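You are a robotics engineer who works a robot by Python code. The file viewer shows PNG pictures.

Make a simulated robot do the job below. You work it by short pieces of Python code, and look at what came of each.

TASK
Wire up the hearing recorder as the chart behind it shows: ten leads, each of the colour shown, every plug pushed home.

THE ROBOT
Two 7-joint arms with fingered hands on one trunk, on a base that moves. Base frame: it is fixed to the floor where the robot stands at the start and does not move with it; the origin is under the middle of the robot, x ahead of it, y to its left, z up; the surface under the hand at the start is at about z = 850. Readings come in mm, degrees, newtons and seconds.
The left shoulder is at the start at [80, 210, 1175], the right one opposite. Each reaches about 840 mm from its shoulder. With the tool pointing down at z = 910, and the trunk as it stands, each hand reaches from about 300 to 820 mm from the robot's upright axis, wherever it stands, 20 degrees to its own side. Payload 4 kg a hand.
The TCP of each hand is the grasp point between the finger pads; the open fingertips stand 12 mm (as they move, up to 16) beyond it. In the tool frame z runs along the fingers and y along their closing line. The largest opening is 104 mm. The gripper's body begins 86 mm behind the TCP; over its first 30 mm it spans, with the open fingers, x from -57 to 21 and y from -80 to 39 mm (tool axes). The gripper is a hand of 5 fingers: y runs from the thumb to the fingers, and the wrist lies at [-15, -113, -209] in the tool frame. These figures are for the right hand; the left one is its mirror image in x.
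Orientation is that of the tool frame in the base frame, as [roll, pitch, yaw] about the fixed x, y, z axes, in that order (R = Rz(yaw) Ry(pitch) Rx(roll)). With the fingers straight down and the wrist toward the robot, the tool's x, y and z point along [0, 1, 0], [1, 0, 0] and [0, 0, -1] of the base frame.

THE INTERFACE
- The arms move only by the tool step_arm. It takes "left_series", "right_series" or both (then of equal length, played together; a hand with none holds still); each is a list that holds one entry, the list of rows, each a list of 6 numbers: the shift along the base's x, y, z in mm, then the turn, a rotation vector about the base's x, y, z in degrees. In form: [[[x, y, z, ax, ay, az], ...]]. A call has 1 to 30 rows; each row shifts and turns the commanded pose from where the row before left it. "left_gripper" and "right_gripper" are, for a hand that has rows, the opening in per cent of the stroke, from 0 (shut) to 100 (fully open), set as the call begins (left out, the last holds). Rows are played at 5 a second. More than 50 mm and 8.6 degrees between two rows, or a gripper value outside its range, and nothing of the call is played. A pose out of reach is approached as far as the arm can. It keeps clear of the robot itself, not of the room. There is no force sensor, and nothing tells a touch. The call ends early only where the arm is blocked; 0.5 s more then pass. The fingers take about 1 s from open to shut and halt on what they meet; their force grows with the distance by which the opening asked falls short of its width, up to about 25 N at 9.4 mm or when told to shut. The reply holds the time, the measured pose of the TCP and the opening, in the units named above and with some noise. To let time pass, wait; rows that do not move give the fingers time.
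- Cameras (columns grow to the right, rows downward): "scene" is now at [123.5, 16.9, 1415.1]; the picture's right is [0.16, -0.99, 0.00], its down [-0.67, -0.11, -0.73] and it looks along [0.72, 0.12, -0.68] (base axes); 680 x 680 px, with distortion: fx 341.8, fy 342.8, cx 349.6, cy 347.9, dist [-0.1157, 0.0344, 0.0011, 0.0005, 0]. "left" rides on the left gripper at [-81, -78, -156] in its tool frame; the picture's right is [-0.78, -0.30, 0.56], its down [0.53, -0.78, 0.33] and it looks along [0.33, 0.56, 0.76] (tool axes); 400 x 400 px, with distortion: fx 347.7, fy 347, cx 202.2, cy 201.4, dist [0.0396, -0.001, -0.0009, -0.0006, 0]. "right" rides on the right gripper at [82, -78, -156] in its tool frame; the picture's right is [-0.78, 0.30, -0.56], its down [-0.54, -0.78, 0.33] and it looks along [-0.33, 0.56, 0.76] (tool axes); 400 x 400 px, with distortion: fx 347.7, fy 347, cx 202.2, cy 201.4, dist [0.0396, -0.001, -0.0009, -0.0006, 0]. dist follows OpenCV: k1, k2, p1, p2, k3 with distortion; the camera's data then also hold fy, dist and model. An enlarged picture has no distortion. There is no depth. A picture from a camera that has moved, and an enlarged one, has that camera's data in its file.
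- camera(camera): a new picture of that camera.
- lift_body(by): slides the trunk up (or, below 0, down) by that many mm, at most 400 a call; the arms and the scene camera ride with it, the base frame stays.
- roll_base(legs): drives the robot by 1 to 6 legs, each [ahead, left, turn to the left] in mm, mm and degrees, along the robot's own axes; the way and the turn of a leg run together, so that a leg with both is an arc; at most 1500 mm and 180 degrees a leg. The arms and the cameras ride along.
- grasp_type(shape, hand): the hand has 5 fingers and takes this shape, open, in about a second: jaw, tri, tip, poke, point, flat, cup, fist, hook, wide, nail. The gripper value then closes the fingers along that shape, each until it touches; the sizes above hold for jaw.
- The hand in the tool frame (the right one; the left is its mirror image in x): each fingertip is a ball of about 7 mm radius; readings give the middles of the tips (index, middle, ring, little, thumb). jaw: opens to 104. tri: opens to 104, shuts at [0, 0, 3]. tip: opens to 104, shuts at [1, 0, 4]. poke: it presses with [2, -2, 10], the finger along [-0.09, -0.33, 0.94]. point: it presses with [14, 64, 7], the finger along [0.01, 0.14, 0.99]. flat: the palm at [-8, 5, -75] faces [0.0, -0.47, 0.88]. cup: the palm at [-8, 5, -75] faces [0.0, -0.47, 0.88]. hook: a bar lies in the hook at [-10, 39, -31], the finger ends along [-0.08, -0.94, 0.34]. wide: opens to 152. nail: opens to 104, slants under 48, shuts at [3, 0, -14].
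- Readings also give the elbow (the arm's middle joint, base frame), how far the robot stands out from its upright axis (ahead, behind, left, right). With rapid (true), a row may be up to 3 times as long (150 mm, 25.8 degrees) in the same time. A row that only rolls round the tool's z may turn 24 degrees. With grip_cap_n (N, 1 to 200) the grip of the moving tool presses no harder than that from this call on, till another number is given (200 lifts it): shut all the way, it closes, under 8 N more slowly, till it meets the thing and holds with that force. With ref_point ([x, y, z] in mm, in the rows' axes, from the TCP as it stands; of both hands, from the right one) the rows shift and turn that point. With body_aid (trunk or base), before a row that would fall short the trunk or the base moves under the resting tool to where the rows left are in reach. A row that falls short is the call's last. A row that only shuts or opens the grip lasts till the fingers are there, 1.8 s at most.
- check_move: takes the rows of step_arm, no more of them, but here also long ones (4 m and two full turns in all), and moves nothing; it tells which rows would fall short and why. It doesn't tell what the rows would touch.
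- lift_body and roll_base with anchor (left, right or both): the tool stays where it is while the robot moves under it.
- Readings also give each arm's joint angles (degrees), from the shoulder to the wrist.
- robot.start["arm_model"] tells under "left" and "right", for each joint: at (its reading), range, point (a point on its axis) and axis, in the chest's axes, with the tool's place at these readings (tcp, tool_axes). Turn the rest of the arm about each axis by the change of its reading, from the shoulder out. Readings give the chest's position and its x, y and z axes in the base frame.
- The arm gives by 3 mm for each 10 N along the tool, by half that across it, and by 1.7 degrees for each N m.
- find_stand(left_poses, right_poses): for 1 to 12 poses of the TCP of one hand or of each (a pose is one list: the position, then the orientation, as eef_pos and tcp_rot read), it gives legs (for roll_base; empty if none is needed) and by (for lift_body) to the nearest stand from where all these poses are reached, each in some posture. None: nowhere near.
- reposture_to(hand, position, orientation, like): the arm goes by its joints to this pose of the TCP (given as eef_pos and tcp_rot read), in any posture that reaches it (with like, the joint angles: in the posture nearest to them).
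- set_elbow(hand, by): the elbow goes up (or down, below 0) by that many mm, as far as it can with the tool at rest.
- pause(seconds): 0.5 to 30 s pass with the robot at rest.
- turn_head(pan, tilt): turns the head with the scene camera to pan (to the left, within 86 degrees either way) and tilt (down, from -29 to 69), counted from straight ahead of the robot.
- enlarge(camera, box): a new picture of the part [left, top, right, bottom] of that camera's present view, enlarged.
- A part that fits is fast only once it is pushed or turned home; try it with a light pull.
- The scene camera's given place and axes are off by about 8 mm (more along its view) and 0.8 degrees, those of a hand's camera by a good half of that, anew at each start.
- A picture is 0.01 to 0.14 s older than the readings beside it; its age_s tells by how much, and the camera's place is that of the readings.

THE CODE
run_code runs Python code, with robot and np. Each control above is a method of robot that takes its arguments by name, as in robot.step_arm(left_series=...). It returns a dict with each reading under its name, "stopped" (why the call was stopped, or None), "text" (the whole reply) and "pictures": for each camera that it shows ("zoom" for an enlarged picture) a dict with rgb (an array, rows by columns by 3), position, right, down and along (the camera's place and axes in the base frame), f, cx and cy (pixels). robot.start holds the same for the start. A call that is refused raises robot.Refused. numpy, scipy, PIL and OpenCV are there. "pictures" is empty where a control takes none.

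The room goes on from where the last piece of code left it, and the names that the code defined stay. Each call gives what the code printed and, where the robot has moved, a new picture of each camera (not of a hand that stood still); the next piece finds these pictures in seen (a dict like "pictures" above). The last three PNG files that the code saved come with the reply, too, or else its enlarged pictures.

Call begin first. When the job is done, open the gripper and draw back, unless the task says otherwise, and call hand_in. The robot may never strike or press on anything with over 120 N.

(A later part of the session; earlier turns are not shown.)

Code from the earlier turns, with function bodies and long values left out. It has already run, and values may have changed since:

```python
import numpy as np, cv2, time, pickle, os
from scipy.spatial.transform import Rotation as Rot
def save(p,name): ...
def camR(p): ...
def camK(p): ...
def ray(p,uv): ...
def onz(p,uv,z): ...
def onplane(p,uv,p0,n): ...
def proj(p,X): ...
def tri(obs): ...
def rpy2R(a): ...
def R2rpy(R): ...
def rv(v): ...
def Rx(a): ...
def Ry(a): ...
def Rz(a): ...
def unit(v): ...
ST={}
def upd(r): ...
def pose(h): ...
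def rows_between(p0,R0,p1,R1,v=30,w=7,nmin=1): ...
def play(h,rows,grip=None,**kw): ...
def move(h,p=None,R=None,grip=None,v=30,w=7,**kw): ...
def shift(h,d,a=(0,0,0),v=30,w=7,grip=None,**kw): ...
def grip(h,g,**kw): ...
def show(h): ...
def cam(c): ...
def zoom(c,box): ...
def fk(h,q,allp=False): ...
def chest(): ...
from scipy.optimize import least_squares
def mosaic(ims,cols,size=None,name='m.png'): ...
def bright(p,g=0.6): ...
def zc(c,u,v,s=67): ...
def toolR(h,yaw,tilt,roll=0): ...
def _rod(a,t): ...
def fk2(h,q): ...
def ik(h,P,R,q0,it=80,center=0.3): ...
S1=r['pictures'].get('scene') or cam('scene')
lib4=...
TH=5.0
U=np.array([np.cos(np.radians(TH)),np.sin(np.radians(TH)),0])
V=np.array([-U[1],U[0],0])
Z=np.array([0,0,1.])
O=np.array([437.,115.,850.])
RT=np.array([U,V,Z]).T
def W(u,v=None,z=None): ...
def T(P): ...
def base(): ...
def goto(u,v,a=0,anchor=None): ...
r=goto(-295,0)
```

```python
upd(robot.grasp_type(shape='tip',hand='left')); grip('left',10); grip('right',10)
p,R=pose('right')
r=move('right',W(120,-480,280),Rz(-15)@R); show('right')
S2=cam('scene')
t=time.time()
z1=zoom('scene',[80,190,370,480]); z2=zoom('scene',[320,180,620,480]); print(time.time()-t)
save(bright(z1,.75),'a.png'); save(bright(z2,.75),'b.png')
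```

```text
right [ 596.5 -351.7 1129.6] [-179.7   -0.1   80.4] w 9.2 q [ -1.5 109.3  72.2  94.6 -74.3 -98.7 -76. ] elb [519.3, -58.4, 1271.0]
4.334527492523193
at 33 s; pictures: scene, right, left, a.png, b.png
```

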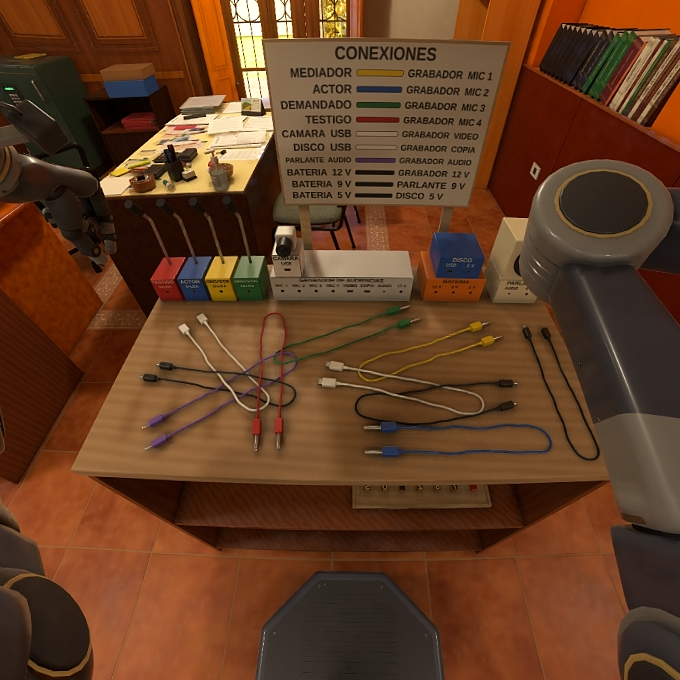

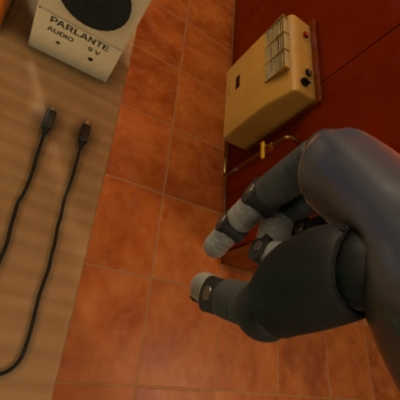

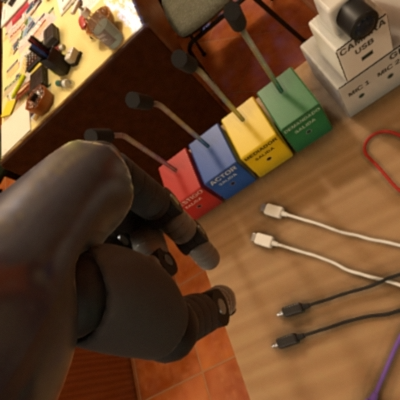

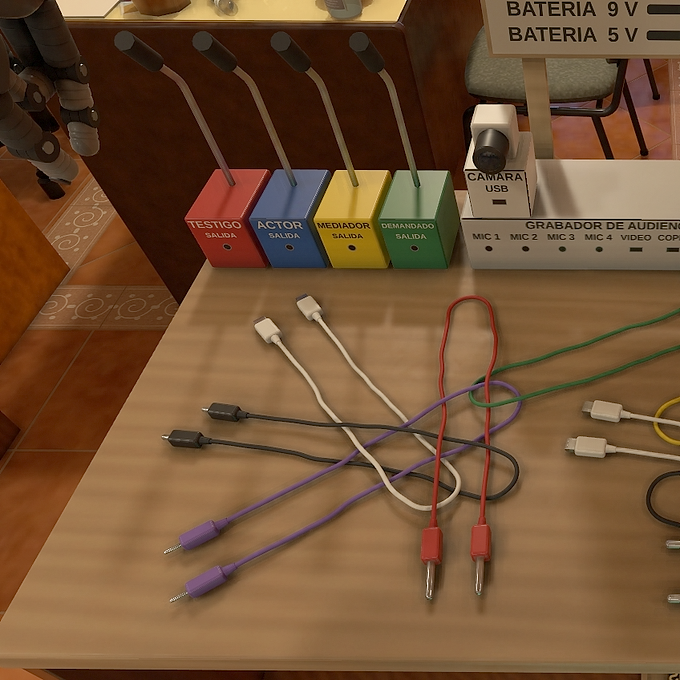

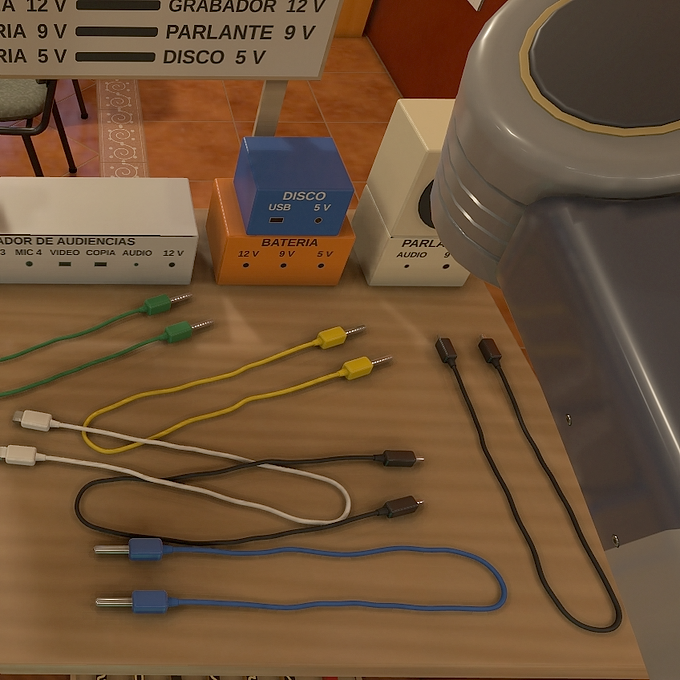

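```python
for n,p,uv in [('mic',z1,(210,267)),('mic',z1,(445,268)),('rec',z1,(470,269)),('rec',z2,(192,285)),('bat',z2,(222,285)),('bat',z2,(340,285)),('spk',z2,(368,286)),('spk',z2,(465,287))]:
    print(n,T(onz(p,uv,850)))
px=dict(TES=(z1,227,247),ACT=(z1,289,247),MED=(z1,351,248),DEM=(z1,414,248),CAM=(z1,499,202),M1=(z1,488,249),M2=(z1,525,249),M3=(z1,562,249),M4=(z1,599,249),VID=(z1,636,250),COP=(z2,100,264),AUD=(z2,136,264),G12=(z2,172,265),B12=(z2,245,265),B9=(z2,283,265),B5=(z2,321,266),DU=(z2,276,220),D5=(z2,318,220),PA=(z2,406,266),P9=(z2,446,266))
uf=T(onz(z2,(192,285),850))[0]
SOCK={k:onplane(p,(a,b),W(uf,0,0),U) for k,(p,a,b) in px.items()}
for k in SOCK: print(k,T(SOCK[k]))
KIND={k:'jack' for k in('TES','ACT','MED','DEM','M1','M2','M3','M4')}; KIND.update({k:'usb' for k in('CAM','VID','COP','DU')}); KIND.update({k:'dc' for k in('G12','B12','B9','B5','D5','P9')}); KIND.update(AUD='mini',PA='mini')
ims=[]
S2=cam('scene')
for k in ('TES','M2','VID','AUD','B9','DU'):
    uv=proj(S2,SOCK[k]); z=zc('scene',uv[0],uv[1],60); ims.append(z); print(z['f'],proj(z,SOCK[k]))
mosaic([i['rgb'][240:440,240:440] for i in ims],3,400,name='a.png')
```

```text
mic [427.41 478.72   0.  ]
mic [428.17 217.43   0.  ]
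rec [426.79 189.44   0.  ]
rec [ 426.21 -139.65    0.  ]
bat [ 426.52 -173.91    0.  ]
bat [ 427.76 -308.71    0.  ]
spk [ 426.37 -340.26    0.  ]
spk [ 425.71 -450.37    0.  ]
TES [426.21 446.59  30.06]
ACT [426.21 379.38  30.59]
MED [426.21 312.7   29.72]
DEM [426.21 244.56  30.26]
CAM [426.21 144.33  91.49]
M1 [426.21 164.91  29.5 ]
M2 [426.21 124.98  29.81]
M3 [426.21  85.11  30.13]
M4 [426.21  45.27  30.44]
VID [426.21   5.48  29.36]
COP [426.21 -33.42  30.33]
AUD [426.21 -73.34  30.65]
G12 [ 426.21 -113.38   29.52]
B12 [ 426.21 -194.22   30.16]
B9 [ 426.21 -236.22   30.5 ]
B5 [ 426.21 -278.58   29.39]
DU [ 426.21 -214.58   91.44]
D5 [ 426.21 -258.23   91.75]
PA [ 426.21 -372.39   30.14]
P9 [ 426.21 -416.45   30.49]
3439.4 [341.62 344.8 ]
3797.3 [343.56 344.42]
3837.8 [341.94 346.56]
3820.3 [336.89 345.62]
3696.9 [335.11 347.09]
3680.7 [329.38 345.98]
at 33 s; pictures: a.png
```

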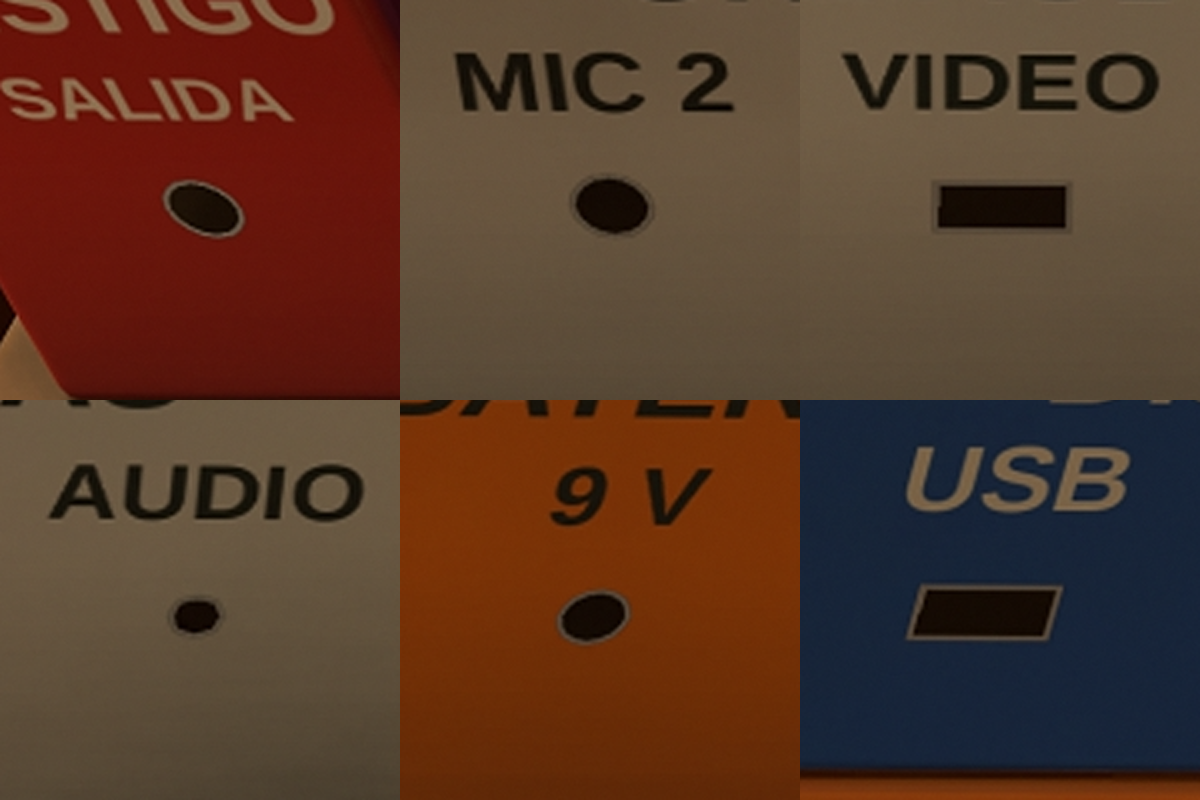

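```python
lib5 = r'''
def projN(p,X):
    X=np.array(X,float); sh=X.shape[:-1]; c=(X.reshape(-1,3)-np.array(p['position']))@camR(p)
    x=c[:,0]/c[:,2]; y=c[:,1]/c[:,2]
    if 'dist' in p:
        k1,k2,p1,p2,k3=p['dist']; r2=x*x+y*y; f=1+k1*r2+k2*r2*r2+k3*r2**3
        x,y=x*f+2*p1*x*y+p2*(r2+2*x*x), y*f+p1*(r2+2*y*y)+2*p2*x*y
    return np.stack([p['f']*x+p['cx'],p.get('fy',p['f'])*y+p['cy']],-1).reshape(*sh,2)
def rectify(p,C,ex,ey,half,res,hy=None):
    n=int(round(half/res)); m=n if hy is None else int(round(hy/res))
    a,b=np.meshgrid(np.arange(-n,n+1)*res,np.arange(-m,m+1)*res)
    X=np.array(C)+a[...,None]*np.array(ex)+b[...,None]*np.array(ey)
    uv=projN(p,X).astype(np.float32)
    return cv2.remap(p['rgb'],uv[...,0],uv[...,1],cv2.INTER_LINEAR)
HOLE=dict(jack=(3.75,3.75),dc=(3.3,3.3),mini=(2.3,2.3),usb=(6.7,2.9))
def hole_kernels(kind,res):
    a,b=HOLE[kind]; n=int((a+1.5)/res)+1; x,y=np.meshgrid(np.arange(-n,n+1)*res,np.arange(-n,n+1)*res)
    d=np.maximum(abs(x)-a,abs(y)-b) if kind=='usb' else np.hypot(x,y)-a
    g=d*np.exp(-(d/0.35)**2); ang=np.arctan2(y/b,x/a); ks=[]
    for s in range(8):
        w=np.clip(1-abs((ang-s*np.pi/4+np.pi)%(2*np.pi)-np.pi)/(np.pi/4),0,1); k=g*w
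        k=np.where(k>0,k/k[k>0].sum(),k/-k[k<0].sum()); ks.append(k.astype(np.float32))
    return ks
def find_sock(p,k,half=14,res=0.1,C=None):
    C=SOCK[k] if C is None else C
    im=rectify(p,C,-V,-Z,half+8,res); g=np.log(im.astype(np.float32).mean(2)+12)
    rs=np.array([cv2.filter2D(g,-1,kk) for kk in hole_kernels(KIND[k],res)])
    sc=np.sqrt(np.clip(rs,0,None)).mean(0)**2
    n=sc.shape[0]//2; m=int(half/res); sub=sc[n-m:n+m+1,n-m:n+m+1]
    j,i=np.unravel_index(sub.argmax(),sub.shape); j+=n-m; i+=n-m
    def sp(a,b,c): return 0.5*(a-c)/(a-2*b+c-1e-9)
    x=i+sp(*sc[j,i-1:i+2]); y=j+sp(*sc[j-1:j+2,i])
    X=C-V*(x-n)*res-Z*(y-n)*res
    return dict(uv=projN(p,X),X=X,score=float(sc[j,i]),mn=float(rs[:,j,i].min()),im=im[max(j-90,0):j+90,max(i-90,0):i+90])
'''
open('lib5.py','w').write(lib5); exec(lib5)
out=[]
for k,z in zip(('TES','M2','VID','AUD','B9','DU'),ims):
    f=find_sock(z,k); print(k,f['score'],f['mn'],T(f['X']))
    im=cv2.resize(bright(f['im']),(360,360)); a,b=HOLE[KIND[k]]
    if KIND[k]=='usb': cv2.rectangle(im,(int(181-a*20),int(181-b*20)),(int(181+a*20),int(181+b*20)),(0,255,0),1)
    else: cv2.circle(im,(181,181),int(a*20),(0,255,0),1)
    out.append(im)
mosaic(out,3,name='a.png')
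```

```text
TES 0.9035052061080933 0.7358311414718628 [426.21 446.54  30.28]
M2 0.983822762966156 0.8682395219802856 [426.21 124.52  30.31]
VID 0.981226921081543 0.7725781202316284 [426.21   5.76  30.31]
AUD 1.021378755569458 0.8299932479858398 [426.21 -73.56  30.06]
B9 0.9234156608581543 0.7807480692863464 [ 426.21 -236.55   30.2 ]
DU 0.9215028285980225 0.8614750504493713 [ 426.21 -215.06   91.42]
at 33 s; pictures: a.png
```

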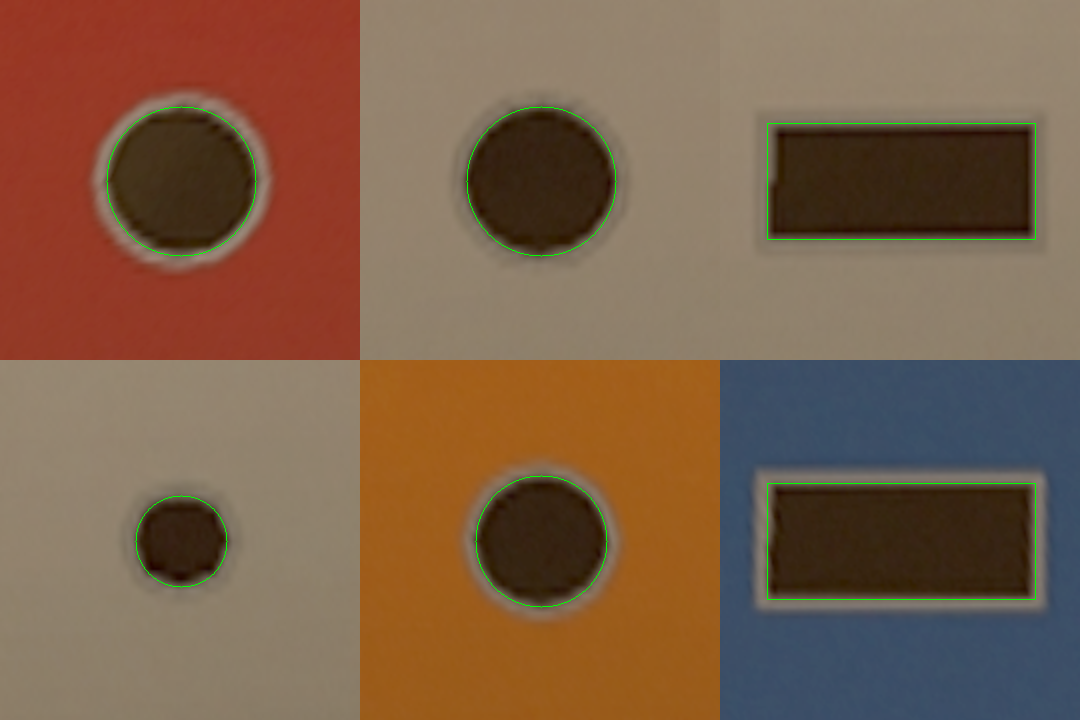

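```python
lib6 = r'''
OBS=[]
def meta(p): return {k:v for k,v in p.items() if k!='rgb'}
def handmask(h,uv):
    x,y=uv
    if h=='left': x=404-x
    return cv2.pointPolygonTest(np.array([(175,285),(195,225),(250,165),(300,115),(410,115),(410,410),(345,410),(335,345),(245,355)],np.int32),(float(x),float(y)),False)>=0
def survey(c,keys=None,s=100,corr=None,half=14,tag=None):
    p=cam(c); N=p['rgb'].shape[0]; pc=corr(p,c) if corr else p
    todo={}
    for k in (keys or SOCK):
        d=SOCK[k]-p['position']
        if d@p['along']<50 or unit(d)@U<0.2 or unit(d)@p['along']<0.6: continue
        uv=proj(pc,SOCK[k])
        if min(uv)<15 or max(uv)>N-15 or (c!='scene' and handmask(c,uv)): continue
        todo[k]=uv
    res=[]
    while todo:
        k0=min(todo,key=lambda k:todo[k][0]); 
        grp=[k0]
        for k in sorted(todo,key=lambda k:np.linalg.norm(todo[k]-todo[k0]))[1:]:
            a=np.array([todo[j] for j in grp+[k]])
            if (a.max(0)-a.min(0)).max()<s*0.62: grp.append(k)
        a=np.array([todo[j] for j in grp]); m=np.clip((a.max(0)+a.min(0))/2,s/2,N-s/2)
        z=zc(c,m[0],m[1],s); zz=corr(z,c) if corr else z
        for k in grp:
            f=find_sock(zz,k,half=half); todo.pop(k)
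            if f['score']>0.45 and f['mn']>0.2:
                OBS.append(dict(c=c,k=k,p=meta(z),uv=f['uv'],base=base(),tag=tag,t=ST['t'])); res.append('%s %s'%(k,np.round(T(f['X'])[1:]-T(SOCK[k])[1:],1)))
            else: res.append('%s ?%.2f'%(k,f['score']))
    print(c,' '.join(res)); return p
def chk(h,p,R):
    p0,R0=pose(h); r=robot.check_move(**{h+'_series':[rows_between(p0,R0,p,R,60,15)[:30]]}); return r['text'].split('\n')[0]
'''
open('lib6.py','w').write(lib6); exec(lib6)
t=time.time()
survey('scene',s=70,keys=[k for k in SOCK if k!='P9']); survey('right'); survey('left'); print(time.time()-t)
P=W(260,-260,170); R=toolR('right',TH,35); print(chk('right',P,R))
```

```text
scene TES [-0.   0.4] ACT [-0.2 -0.2] MED [-1.   0.5] DEM [-0.3 -0.1] M1 [-0.8  0.7] M2 [-0.5  0.4] CAM [-0.2  0.1] M3 [-0.2  0. ] M4 [ 0.1 -0.1] VID [0.3 0.9] COP [-0.4 -0. ] AUD [-0.1 -0.4] G12 [0.5 0.7] B12 [-0.9  0. ] B9 [-0.4 -0.3] DU [-0.4  0.1] B5 [0.5 0.8] D5 [-0.2 -0.3] PA [-0.7 -0.1]
right PA ?0.10 P9 ?0.06
left TES ?0.39 ACT ?0.40 MED [11.6  9.6] DEM ?0.37 M1 [13.6 11.4] CAM [14.  10.2]
34.91587543487549
every row is in reach
at 33 s; pictures: scene, 069_zoom.png, 070_zoom.png, 071_zoom.png
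```

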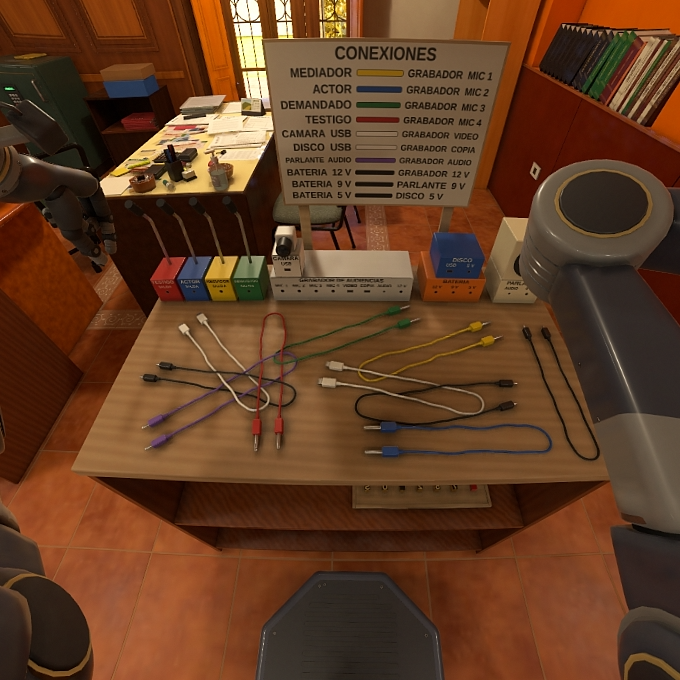

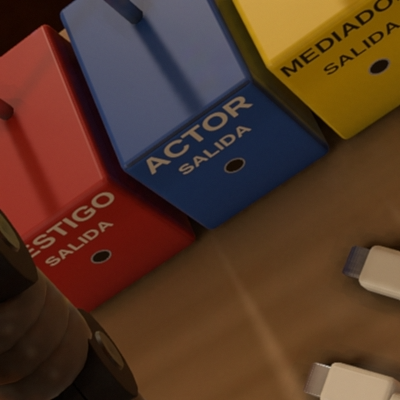

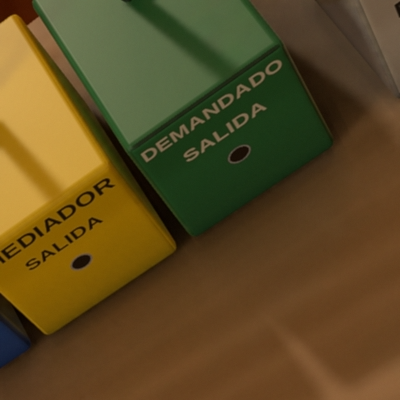

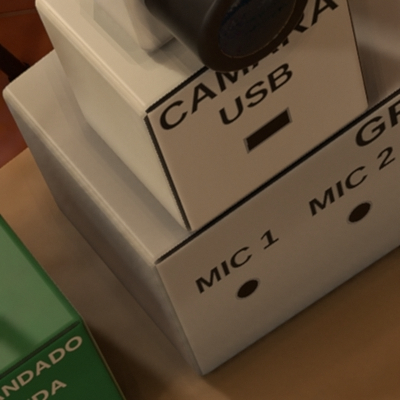

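```python
def quiet(): save(np.zeros((8,8,3),np.uint8),'q.png')
OBS[:]=[o for o in OBS if o['c']=='scene']
SOCK0={k:v.copy() for k,v in SOCK.items()}
for k in SOCK: SOCK[k]=SOCK0[k]+12*V+5*Z
survey('right',half=18); survey('left',half=18)
move('right',W(150,-300,260),Rz(TH-5)@rpy2R([180,0,90])); show('right'); survey('right',half=18)
move('right',W(200,-270,200),toolR('right',TH+45,20)); show('right'); survey('right',half=18)
move('right',W(290,-260,130),toolR('right',TH,35)); show('right'); survey('right',half=18)
quiet()
```

```text
right PA ?0.10 P9 ?0.06
left TES ?0.39 ACT ?0.38 MED [-0.4  4.6] DEM ?0.38 M1 [1.6 6.5] CAM [2.6 5.2]
right [ 613.9 -169.9 1110.8] [179.7   0.3  89.7] w 9.2 q [-35.7 101.3  63.8 111.  -74.7 -97.  -67.3] elb [450.3, 96.1, 1227.7]
right G12 ?0.05 B12 ?0.04 B9 ?0.04 DU ?0.20 B5 ?0.04 D5 ?0.28 PA ?0.08 P9 ?0.06
right [ 660.2 -137.9 1049.1] [179.9 -20.2  50.6] w 9.2 q [-47.1  89.5  75.9 115.6 -64.5 -74.9 -17.9] elb [403.2, 138.7, 1175.1]
right B9 ?0.04 B5 ?0.04 D5 ?0.30 PA ?0.09 P9 ?0.06
right [ 747.6 -118.9  980.5] [179.9 -34.9   4.9] w 9.2 q [-55.2  72.9  81.8  93.6 -89.9 -52.5  71.4] elb [360.4, 142.7, 1093.5]
right B5 ?0.04 PA ?0.08 P9 ?0.05
at 38 s; pictures: scene, right, q.png
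```

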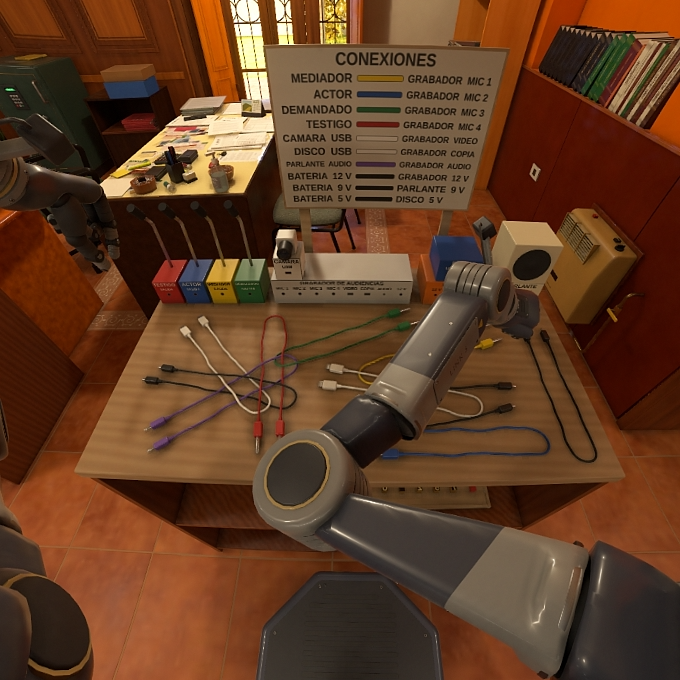

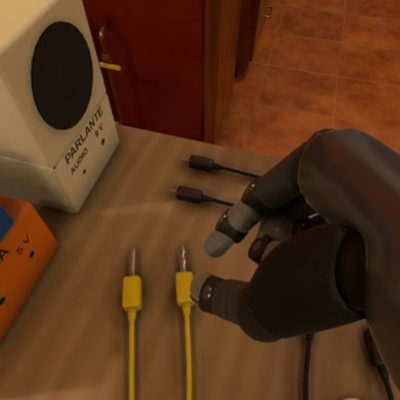

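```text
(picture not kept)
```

```python
def mark(p,pts,scale=2,g=0.7,labels=None,col=(0,255,0)):
    im=cv2.resize(bright(p,g),None,fx=scale,fy=scale,interpolation=cv2.INTER_CUBIC)
    for i,X in enumerate(pts):
        uv=(proj(p,X)+.5)*scale-.5
        if max(abs(uv))<5000:
            cv2.drawMarker(im,tuple(int(round(a)) for a in uv),col,cv2.MARKER_CROSS,9,1)
            if labels: cv2.putText(im,labels[i],(int(uv[0])+6,int(uv[1])-6),0,0.4,col,1)
    return im
p=cam('right'); ks=['PA','P9','B5','B9']
uv=proj(p,SOCK['PA']); z=zc('right',uv[0],uv[1],100)
print(meta(p),meta(z))
mosaic([mark(p,[SOCK[k] for k in ks],1.5,labels=ks),mark(z,[SOCK[k] for k in ks],1.5,labels=ks),cv2.resize(bright(rectify(z,SOCK['PA'],-V,-Z,30,0.1)),(600,600))],3,name='a.png')
```

```text
{'position': array([ 718.8,  -43.9, 1154.8]), 'right': array([-0.93, -0.38,  0.02]), 'down': array([-0.31,  0.75, -0.58]), 'along': array([ 0.21, -0.54, -0.81]), 'f': 347.7, 'cx': 202.2, 'cy': 201.4, 'fy': 347.0, 'dist': array([ 0.04, -0.  , -0.  , -0.  ,  0.  ]), 'model': 'radial', 'age_s': 0.026} {'position': array([ 718.8,  -43.9, 1154.8]), 'right': array([-0.93, -0.38,  0.02]), 'down': array([-0.31,  0.75, -0.58]), 'along': array([ 0.21, -0.54, -0.81]), 'f': 1391.9, 'cx': 621.9, 'cy': 285.5, 'age_s': 0.026}
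at 38 s; pictures: a.png
```

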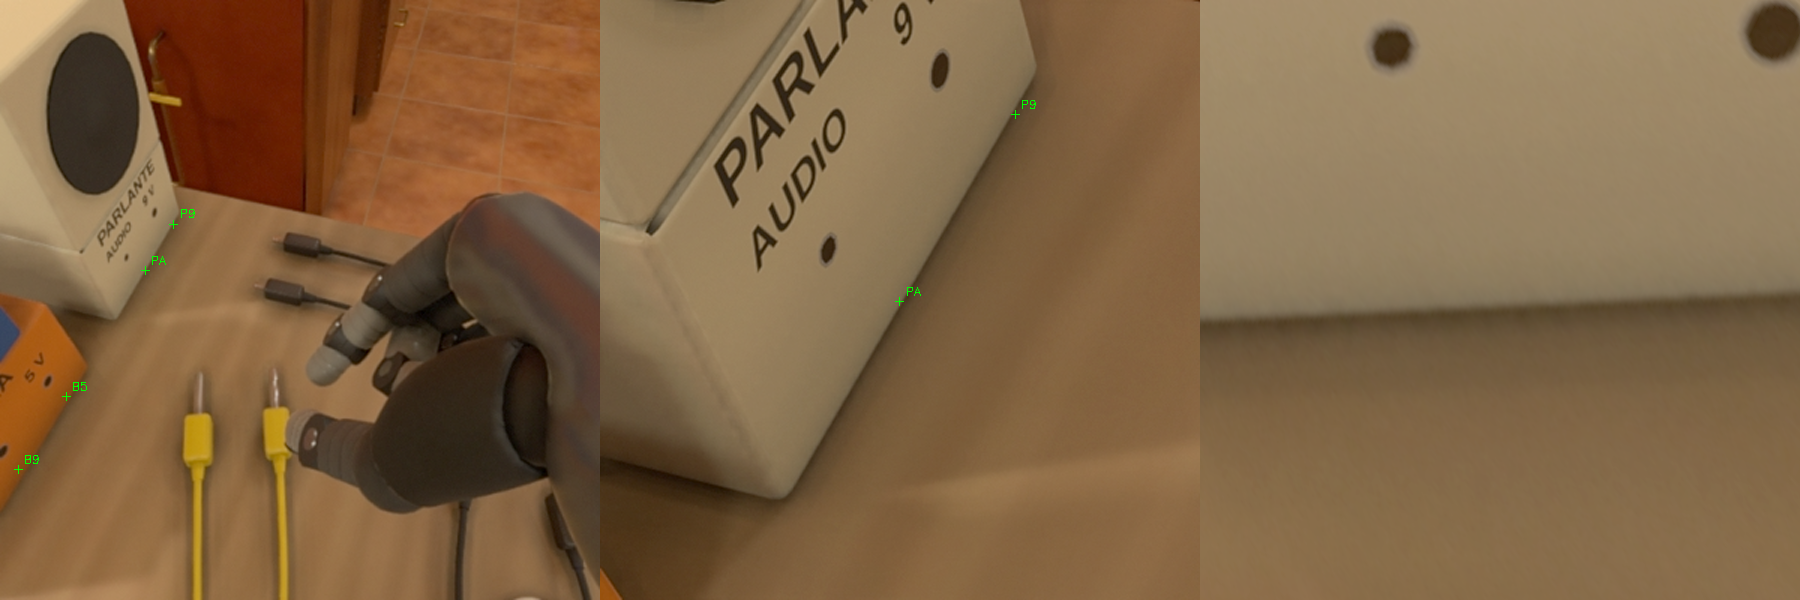

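```python
for k in SOCK: SOCK[k]=SOCK0[k]+10*U+15*V+3*Z
OBS[:]=[o for o in OBS if o['c']=='scene']
survey('right',half=18); survey('left',half=18)
move('right',W(330,-130,110),toolR('right',TH,35)); show('right'); survey('right',half=18)
move('right',W(260,-130,170),toolR('right',TH+40,30)); show('right'); survey('right',half=18)
move('right',W(230,-130,110),toolR('right',TH+75,5)); show('right'); survey('right',half=18)
quiet()
```

```text
right B5 [-5.9  8.8] PA [-2.7 11.9] P9 [ 0.5 13.2]
left TES [ 3.7 -9.2] ACT [ 1.1 -9. ] MED [-1.6 -7.3] DEM [-2.4 -7.1] M1 [-4.4 -5.5] CAM [-4.4 -4.7]
right [779.1  12.6 958.2] [179.9 -34.9   4.9] w 9.2 q [ -58.7   70.9   74.1   71.9 -102.8  -64.    99.8] elb [340.5, 147.2, 1072.6]
right G12 [-6.4  9.1] DU ?0.30 B9 ?0.33 B5 ?0.27 B12 ?0.40 D5 ?0.26 PA ?0.06 P9 ?0.11
right [ 705.6   10.5 1022.5] [180.  -30.1  45.4] w 9.2 q [-68.3  86.2  80.6 106.6 -70.7 -57.2  18.7] elb [300.2, 180.9, 1144.4]
right AUD [-11.1   9.7] G12 [-9.7 12.2] B12 ?0.44 B9 ?0.40 DU ?0.30 B5 ?0.38 D5 ?0.34 PA ?0.08 P9 ?0.05
right [678.7   3.5 959.5] [-180.    -4.9   79.5] w 9.2 q [-63.7  77.6  82.3 103.9 -61.1 -67.8 -22.9] elb [320.0, 169.0, 1112.3]
right COP ?0.63 AUD [-9.  12.5] G12 [-7.  14.8] B12 ?0.42 B9 ?0.38 DU ?0.31 B5 ?0.16 D5 ?0.28
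at 43 s; pictures: scene, right, q.png
```

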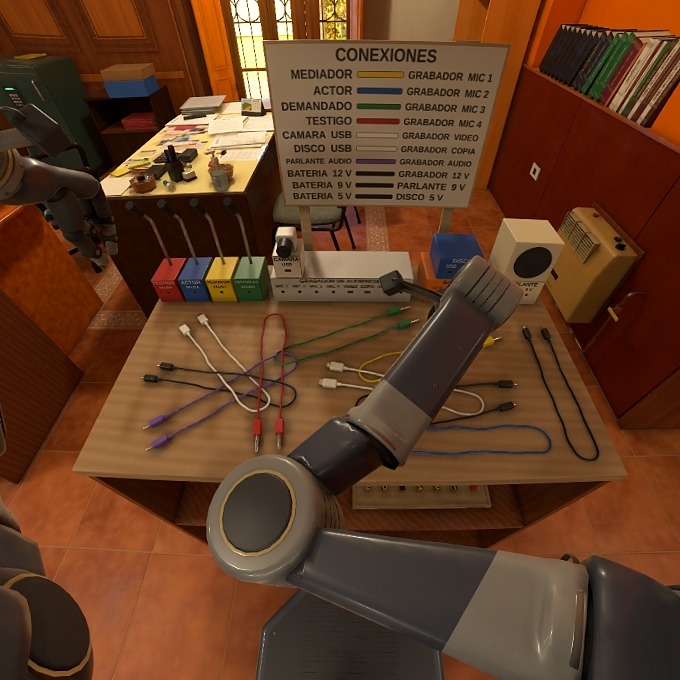

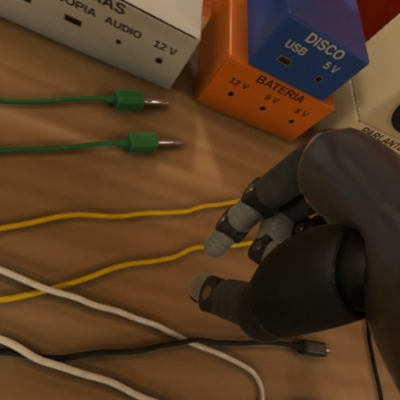

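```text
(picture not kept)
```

```python
lib7 = r'''
CAL={c:np.zeros(6) for c in('left','right','scene')}
def corr(p,c,cal=None):
    x=(cal or CAL)[c]; R=camR(p); q=dict(p)
    q['position']=np.array(p['position'])+R@x[:3]; R2=R@rv(x[3:6])
    q['right'],q['down'],q['along']=R2.T; q['cam']=c; return q
ZS=[]
def survey(c,keys=None,s=100,half=8,tag=None,thr=0.22):
    p=cam(c); N=p['rgb'].shape[0]; pc=corr(p,c)
    todo={}
    for k in (keys or SOCK):
        d=SOCK[k]-p['position']
        if d@p['along']<50 or unit(d)@U<0.2 or unit(d)@p['along']<0.6: continue
        uv=proj(pc,SOCK[k])
        if min(uv)<12 or max(uv)>N-12 or (c!='scene' and handmask(c,uv)): continue
        todo[k]=uv
    res=[]; vid=len(ZS); ZS.append(meta(p))
    while todo:
        k0=min(todo,key=lambda k:todo[k][0]); grp=[k0]
        for k in sorted(todo,key=lambda k:np.linalg.norm(todo[k]-todo[k0]))[1:]:
            a=np.array([todo[j] for j in grp+[k]])
            if (a.max(0)-a.min(0)).max()<s*0.65: grp.append(k)
        a=np.array([todo[j] for j in grp]); m=np.clip((a.max(0)+a.min(0))/2,s/2,N-s/2)
        z=zc(c,m[0],m[1],s); zz=corr(z,c)
        for k in grp:
            f=find_sock(zz,k,half=half); todo.pop(k)
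            if f['score']>thr and f['mn']>0.06:
                OBS.append(dict(c=c,k=k,p=meta(z),uv=f['uv'],base=base(),tag=tag,vid=vid,sc=f['score'])); res.append('%s %s'%(k,np.round(T(f['X'])[1:]-T(SOCK[k])[1:],1)))
            else: res.append('%s ?%.2f'%(k,f['score']))
    print(c,' '.join(res)); return pc
def bundle(obs,verbose=True):
    ks=list(SOCK); cs=['left','right','scene']
    Rs=np.array([camR(o['p']) for o in obs]); Ps=np.array([o['p']['position'] for o in obs])
    Ds=np.array([camR(o['p']).T@ray(o['p'],o['uv'])[1] for o in obs]); ki=np.array([ks.index(o['k']) for o in obs]); ci=np.array([cs.index(o['c']) for o in obs])
    T0=np.array([T(SOCK0[k]) for k in ks]); Tc=T0-T0.mean(0)
    def parts(x):
        cal=x[:18].reshape(3,6); X=x[18:].reshape(-1,3)
        dR=Rot.from_rotvec(cal[:,3:],degrees=True).as_matrix()
        c=np.einsum('nij,ni->nj',Rs,X[ki]-Ps)-cal[ci,:3]; c=np.einsum('nij,ni->nj',dR[ci],c)
        e=(c[:,:2]/c[:,2:]-Ds[:,:2]/Ds[:,2:])*c[:,2:]
        return cal,X,e,c
    def f(x):
        cal,X,e,c=parts(x); Xt=(X-O)@RT
        A=np.c_[np.ones(len(ks)),T0[:,1]]; pl=Xt[:,0]-A@np.linalg.lstsq(A,Xt[:,0],rcond=None)[0]
        return np.r_[(e/(0.1+c[:,2:]*0.0008)).ravel(),(cal[:2,:3]/3).ravel(),(cal[:2,3:]/0.4).ravel(),cal[2,:3]/6,cal[2,3:]/0.6,pl/1.5,((Xt-T0)/60).ravel()]
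    x0=np.r_[np.concatenate([CAL[c] for c in cs]),np.concatenate([SOCK[k] for k in ks])]
    s=least_squares(f,x0,loss='soft_l1',f_scale=2); cal,X,e,c=parts(s.x)
    for i,cn in enumerate(cs):
        CAL[cn]=cal[i].copy()
        if verbose and (ci==i).any(): print(cn,cal[i],'n',(ci==i).sum(),'rms',np.sqrt((e[ci==i]**2).sum(1).mean()).round(2),'med',np.median(np.linalg.norm(e[ci==i],axis=1)).round(2))
    for k,x in zip(ks,X): SOCK[k]=x.copy()
    return e
'''
open('lib7.py','w').write(lib7); exec(lib7)
e=bundle(OBS)
survey('right',half=10)
move('right',W(200,-260,230),toolR('right',TH+85,0)); show('right'); survey('right',half=10)
move('right',W(250,-330,120),toolR('right',TH+60,30)); show('right'); survey('right',half=10)
move('right',W(340,-290,110),toolR('right',TH+10,40)); show('right'); survey('right',half=10)
e=bundle(OBS)
quiet()
```

```text
left [-0.95 -3.15  0.5   0.44 -0.11 -0.28] n 6 rms 0.03 med 0.04
right [-4.01  0.13 -0.2  -0.23 -0.28 -0.01] n 8 rms 0.08 med 0.07
scene [ 0.75 -5.56  4.02  0.7  -0.73 -0.41] n 19 rms 0.17 med 0.02
right COP [-0.7 -0.7] AUD [-0.1 -0.1] G12 [ 0. -0.] B12 [0.9 1.8] B9 [1.5 2.5] DU [2.3 2.4] B5 [2.3 3.6] D5 [3. 3.]
right [ 658.2 -123.9 1079.8] [-179.7    0.    90.2] w 9.2 q [-41.5  94.2  68.9 106.5 -68.2 -89.7 -56.8] elb [427.7, 116.0, 1195.3]
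right AUD [ 1.  -2.8] G12 [ 0.7 -2.8] B12 [ 0.7 -0.5] B9 [0.8 0.2] DU [1.6 0.8] B5 [0.8 1.7] D5 [2.  1.5] PA [1.7 2.3]
right [ 715.1 -192.5  970.3] [179.8 -30.1  64.9] w 9.2 q [-21.4  89.6  97.3 100.6 -41.1 -79.5 -46.2] elb [492.8, 40.8, 1182.1]
right B9 [-0.8 -0.4] B5 [-1.4  1. ] D5 [-0.1  0.8] PA [-0.4  2.1] P9 [-0.9  1.6]
right [ 800.7 -145.1  960.2] [-179.9  -40.    15.1] w 9.2 q [-38.2 104.5 120.   89.5 -90.5  -9.4  36.3] elb [434.2, 96.9, 1264.1]
right D5 [0.6 2.9] B5 [-0.   4.1] B9 [-0.2  2.1] PA [1.2 4. ] P9 [1.5 3.7]
left [ 0.25 -4.16  1.14  0.51  0.1  -0.4 ] n 6 rms 0.06 med 0.06
right [-3.13 -1.02  1.   -0.43 -0.36  0.55] n 34 rms 0.68 med 0.42
scene [ 1.69 -9.85  5.71  0.48 -0.66 -0.47] n 19 rms 0.34 med 0.14
at 49 s; pictures: scene, right, q.png
```

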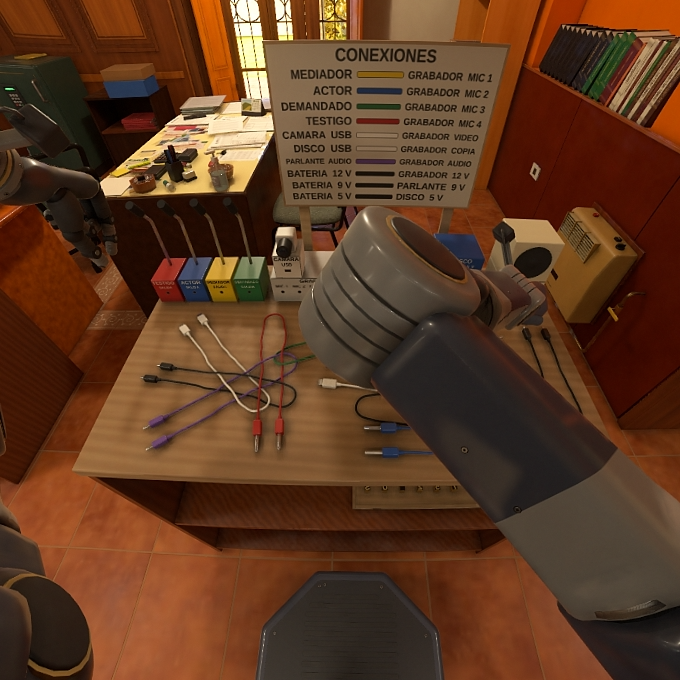

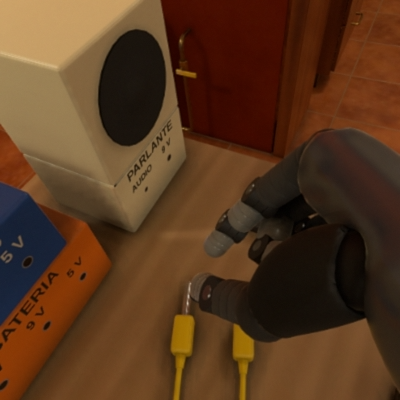

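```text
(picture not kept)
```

```python
def resid(obs,e):
    g={}
    for o,x in zip(obs,e): g.setdefault((o['c'],tuple(np.round(o['p']['position'],-1))),[]).append(x)
    for k,v in g.items(): print(k[0],T(k[1]).round(),len(v),'mean',np.mean(v,0),'sd',np.std(v,0))
resid(OBS,e)
for i in range(5):
    p=cam('right'); uv=proj(corr(p,'right'),SOCK['PA']); z=zc('right',uv[0],uv[1]); f=find_sock(corr(z,'right'),'PA',half=6)
    print(ST['t'],z['position'],Rot.from_matrix(camR(z)).as_rotvec(degrees=True),ST['right_eef_pos'],ST['right_tcp_rot'],T(f['X']),camR(z).T@ray(z,f['uv'])[1]*1000)
    upd(robot.pause(seconds=0.5))
quiet()
```

```text
scene [-188.    1.  550.] 19 mean [ 0.01 -0.  ] sd [0.29 0.17]
right [ 268. -179.  300.] 3 mean [-1.43 -0.58] sd [0.09 0.12]
left [117. 266. 470.] 6 mean [ 0.01 -0.02] sd [0.05 0.02]
right [310. -52. 280.] 1 mean [ 0.17 -0.06] sd [0. 0.]
right [207. -73. 350.] 2 mean [0.44 0.14] sd [0.13 0.06]
right [170. -40. 270.] 10 mean [-0.27 -0.03] sd [0.16 0.12]
right [ 129. -167.  390.] 8 mean [0.59 0.14] sd [0.34 0.23]
right [ 178. -292.  300.] 5 mean [-0.32 -0.08] sd [0.19 0.25]
right [ 285. -221.  280.] 5 mean [0.48 0.26] sd [0.18 0.17]
49.2 [ 744.6  -79.5 1134.1] [-42.4  152.97 -48.95] [800.7, -145.1, 960.2] [-179.9, -40.0, 15.1] [ 450.64 -366.52   33.3 ] [-158.83  -34.7   986.7 ]
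49.7 [ 744.6  -79.5 1133.9] [-42.48 152.98 -48.98] [800.6, -145.2, 960.0] [-179.8, -39.8, 15.0] [ 450.64 -366.5    33.21] [-159.33  -34.9   986.61]
50.2 [ 743.4  -80.1 1132.8] [-42.65 152.95 -49.1 ] [798.6, -145.9, 961.0] [-179.8, -39.8, 15.0] [ 450.64 -367.62   31.97] [-161.71  -36.74  986.15]
50.8 [ 743.4  -80.1 1132.9] [-42.64 152.95 -49.09] [798.6, -145.9, 961.0] [-179.8, -39.9, 15.2] [ 450.64 -367.61   31.97] [-161.61  -36.57  986.18]
51.3 [ 743.4  -80.1 1132.9] [-42.64 152.96 -49.1 ] [798.6, -145.9, 961.0] [-179.8, -39.9, 15.2] [ 450.64 -367.63   31.96] [-161.67  -36.58  986.17]
at 52 s; pictures: scene, q.png
```

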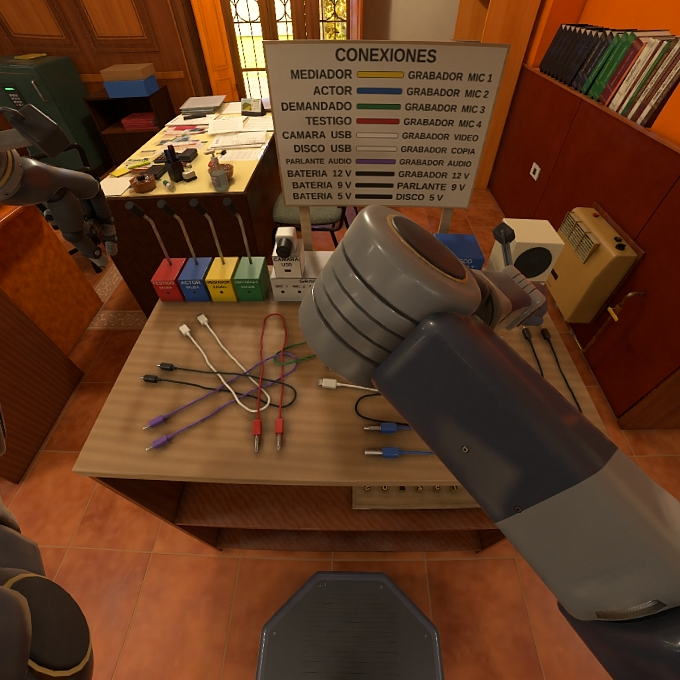

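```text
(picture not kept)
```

```python
move('right',W(200,-380,220),toolR('right',TH+50,20)); show('right')
for P,R in [(W(200,330,220),toolR('left',TH-80,0)),(W(260,330,150),toolR('left',TH-45,25)),(W(300,250,120),toolR('left',TH-5,35)),(W(260,130,150),toolR('left',TH-30,35)),(W(200,100,150),toolR('left',TH-75,5)),(W(170,200,220),toolR('left',TH-100,0))]:
    c=chk('left',P,R)
    if 'every' not in c: print(c); continue
    move('left',P,R); upd(robot.pause(seconds=1.2)); show('left'); survey('left',half=10)
e=bundle(OBS); resid(OBS,e)
for k in SOCK: print(k,T(SOCK[k]))
quiet()
```

```text
right [ 671.7 -245.  1067.4] [179.7 -19.8  55. ] w 9.2 q [-23.5 102.1  81.7 105.9 -65.  -78.7 -38.9] elb [486.4, 46.5, 1239.9]
left [ 604.9  460.1 1071.1] [-179.9   -0.1  104.8] w 9.1 q [  59.    73.7  -50.   103.3   54.5 -102.    31.9] elb [303.2, 567.6, 1080.2]
left TES [-0.4  1.3] ACT [-0.   1.2] MED [0.3 1.1] DEM [0.6 1. ] M1 [0.8 0.8]
left [669.7 466.4 997.9] [180.   25.  140.1] w 9.1 q [ 56.2  55.3 -52.9 101.7  30.5 -89.4  66.3] elb [293.7, 523.0, 994.9]
left TES [-3.6  6.9] ACT [-1.7  6.7] MED [0.1 6.6] DEM [1.8 6.3]
left [713.  391.2 969.2] [179.9  35.  179.9] w 9.1 q [  28.1   52.9  -57.5   92.5   -3.5 -107.4  118.3] elb [381.7, 448.6, 984.3]
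left TES ?0.10 ACT ?0.21 MED [-4.2 10.1] DEM [-1.2  9.9]
left [ 685.4  266.1 1002.1] [-179.9   34.9  155.3] w 9.1 q [  22.9   54.4  -59.7  105.8    5.  -108.2  110.2] elb [398.3, 434.5, 991.5]
left TES [-9.7  6.2] ACT [-7.8  6.3] MED [-6.   6.5] DEM [-4.2  6.6] M1 [-2.3  6.8] M2 [-1.6  6.5] CAM [-1.5  5.5] M3 [-0.8  6.6]
left [ 627.8  233.4 1000. ] [179.8   5.2 110.2] w 9.1 q [  25.6   65.2  -61.6  107.7   32.3 -108.8   69.1] elb [414.1, 456.7, 1042.1]
left DEM [-3. -0.] M1 [-2.4  0.1] CAM [-2.  -0.1] M2 [-2.2  0.1] M3 [-2.   0.1] M4 [-1.9  0.1] VID [-1.9  0.1] COP [-1.1  0.2]
left [ 587.3  328.2 1068.4] [180.    0.3  85. ] w 9.1 q [  49.2   75.4  -52.7  112.6   62.4 -101.3   35.6] elb [351.2, 550.9, 1088.6]
left DEM [-2.9 -1.4] M1 [-2.9 -1.3] M2 [-3.2 -1.4] CAM [-2.6 -1.2] M3 [-3.5 -1.3] M4 [-3.9 -1.5] VID [-4.4 -1.4] COP [-4.2 -1.5]
left [-1.68 -2.94 -1.35  0.59 -0.18 -0.32] n 41 rms 0.79 med 0.57
right [-3.06 -1.98 -0.66 -0.52 -0.34  0.62] n 34 rms 0.7 med 0.45
scene [  3.97 -10.61   2.61   0.48  -0.86  -0.43] n 19 rms 0.47 med 0.36
scene [-188.    1.  550.] 19 mean [ 0.01 -0.  ] sd [0.39 0.26]
right [ 268. -179.  300.] 3 mean [-1.15 -0.59] sd [0.14 0.1 ]
left [117. 266. 470.] 6 mean [-0.13 -0.59] sd [0.15 0.12]
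right [310. -52. 280.] 1 mean [ 0.22 -0.01] sd [0. 0.]
right [207. -73. 350.] 2 mean [0.18 0.12] sd [0.13 0.09]
right [170. -40. 270.] 10 mean [-0.25 -0.04] sd [0.16 0.11]
right [ 129. -167.  390.] 8 mean [0.72 0.15] sd [0.42 0.23]
right [ 178. -292.  300.] 5 mean [-0.51 -0.01] sd [0.21 0.24]
right [ 285. -221.  280.] 5 mean [0.56 0.21] sd [0.2  0.17]
left [134. 234. 380.] 5 mean [ 0.64 -0.15] sd [0.14 0.15]
left [217. 267. 320.] 4 mean [-0.1  0.3] sd [0.32 0.06]
left [269. 172. 290.] 2 mean [-0.79 -0.74] sd [0.07 0.05]
left [201.  78. 330.] 8 mean [0.11 0.03] sd [0.22 0.35]
left [145.  12. 310.] 8 mean [ 0.48 -0.22] sd [0.34 0.13]
left [ 75. 129. 370.] 8 mean [-0.77  0.95] sd [0.2  0.31]
TES [435.34 457.32  41.78]
ACT [436.67 389.98  40.93]
MED [438.94 322.62  39.  ]
DEM [439.64 254.71  38.99]
CAM [439.56 153.45 101.28]
M1 [440.12 174.03  39.16]
M2 [438.41 133.28  41.6 ]
M3 [439.17  93.84  41.17]
M4 [437.97  53.93  42.31]
VID [437.93  14.54  42.58]
COP [440.43 -25.63  40.29]
AUD [442.73 -64.83  38.59]
G12 [ 444.14 -104.23   37.69]
B12 [ 444.79 -186.02   37.59]
B9 [ 448.18 -228.79   34.8 ]
B5 [ 448.22 -270.63   34.79]
DU [ 445.6  -206.01   98.53]
D5 [ 449.18 -251.32   96.24]
PA [ 450.19 -366.67   33.61]
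P9 [ 450.47 -410.7    33.76]
at 73 s; pictures: scene, right, left, q.png
```

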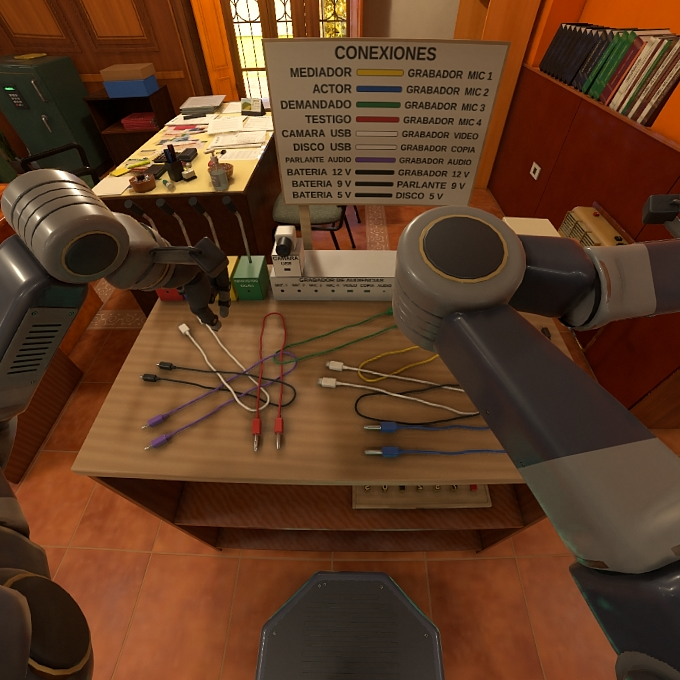

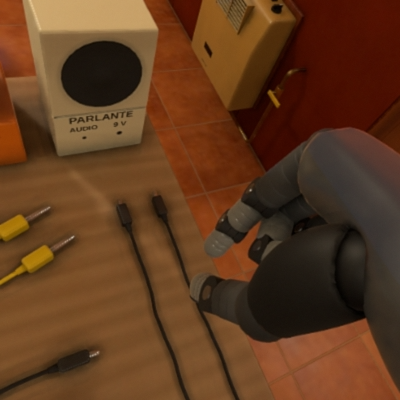

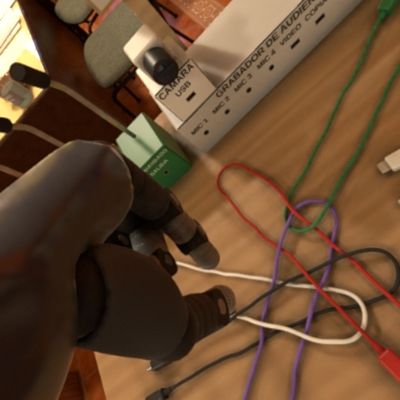

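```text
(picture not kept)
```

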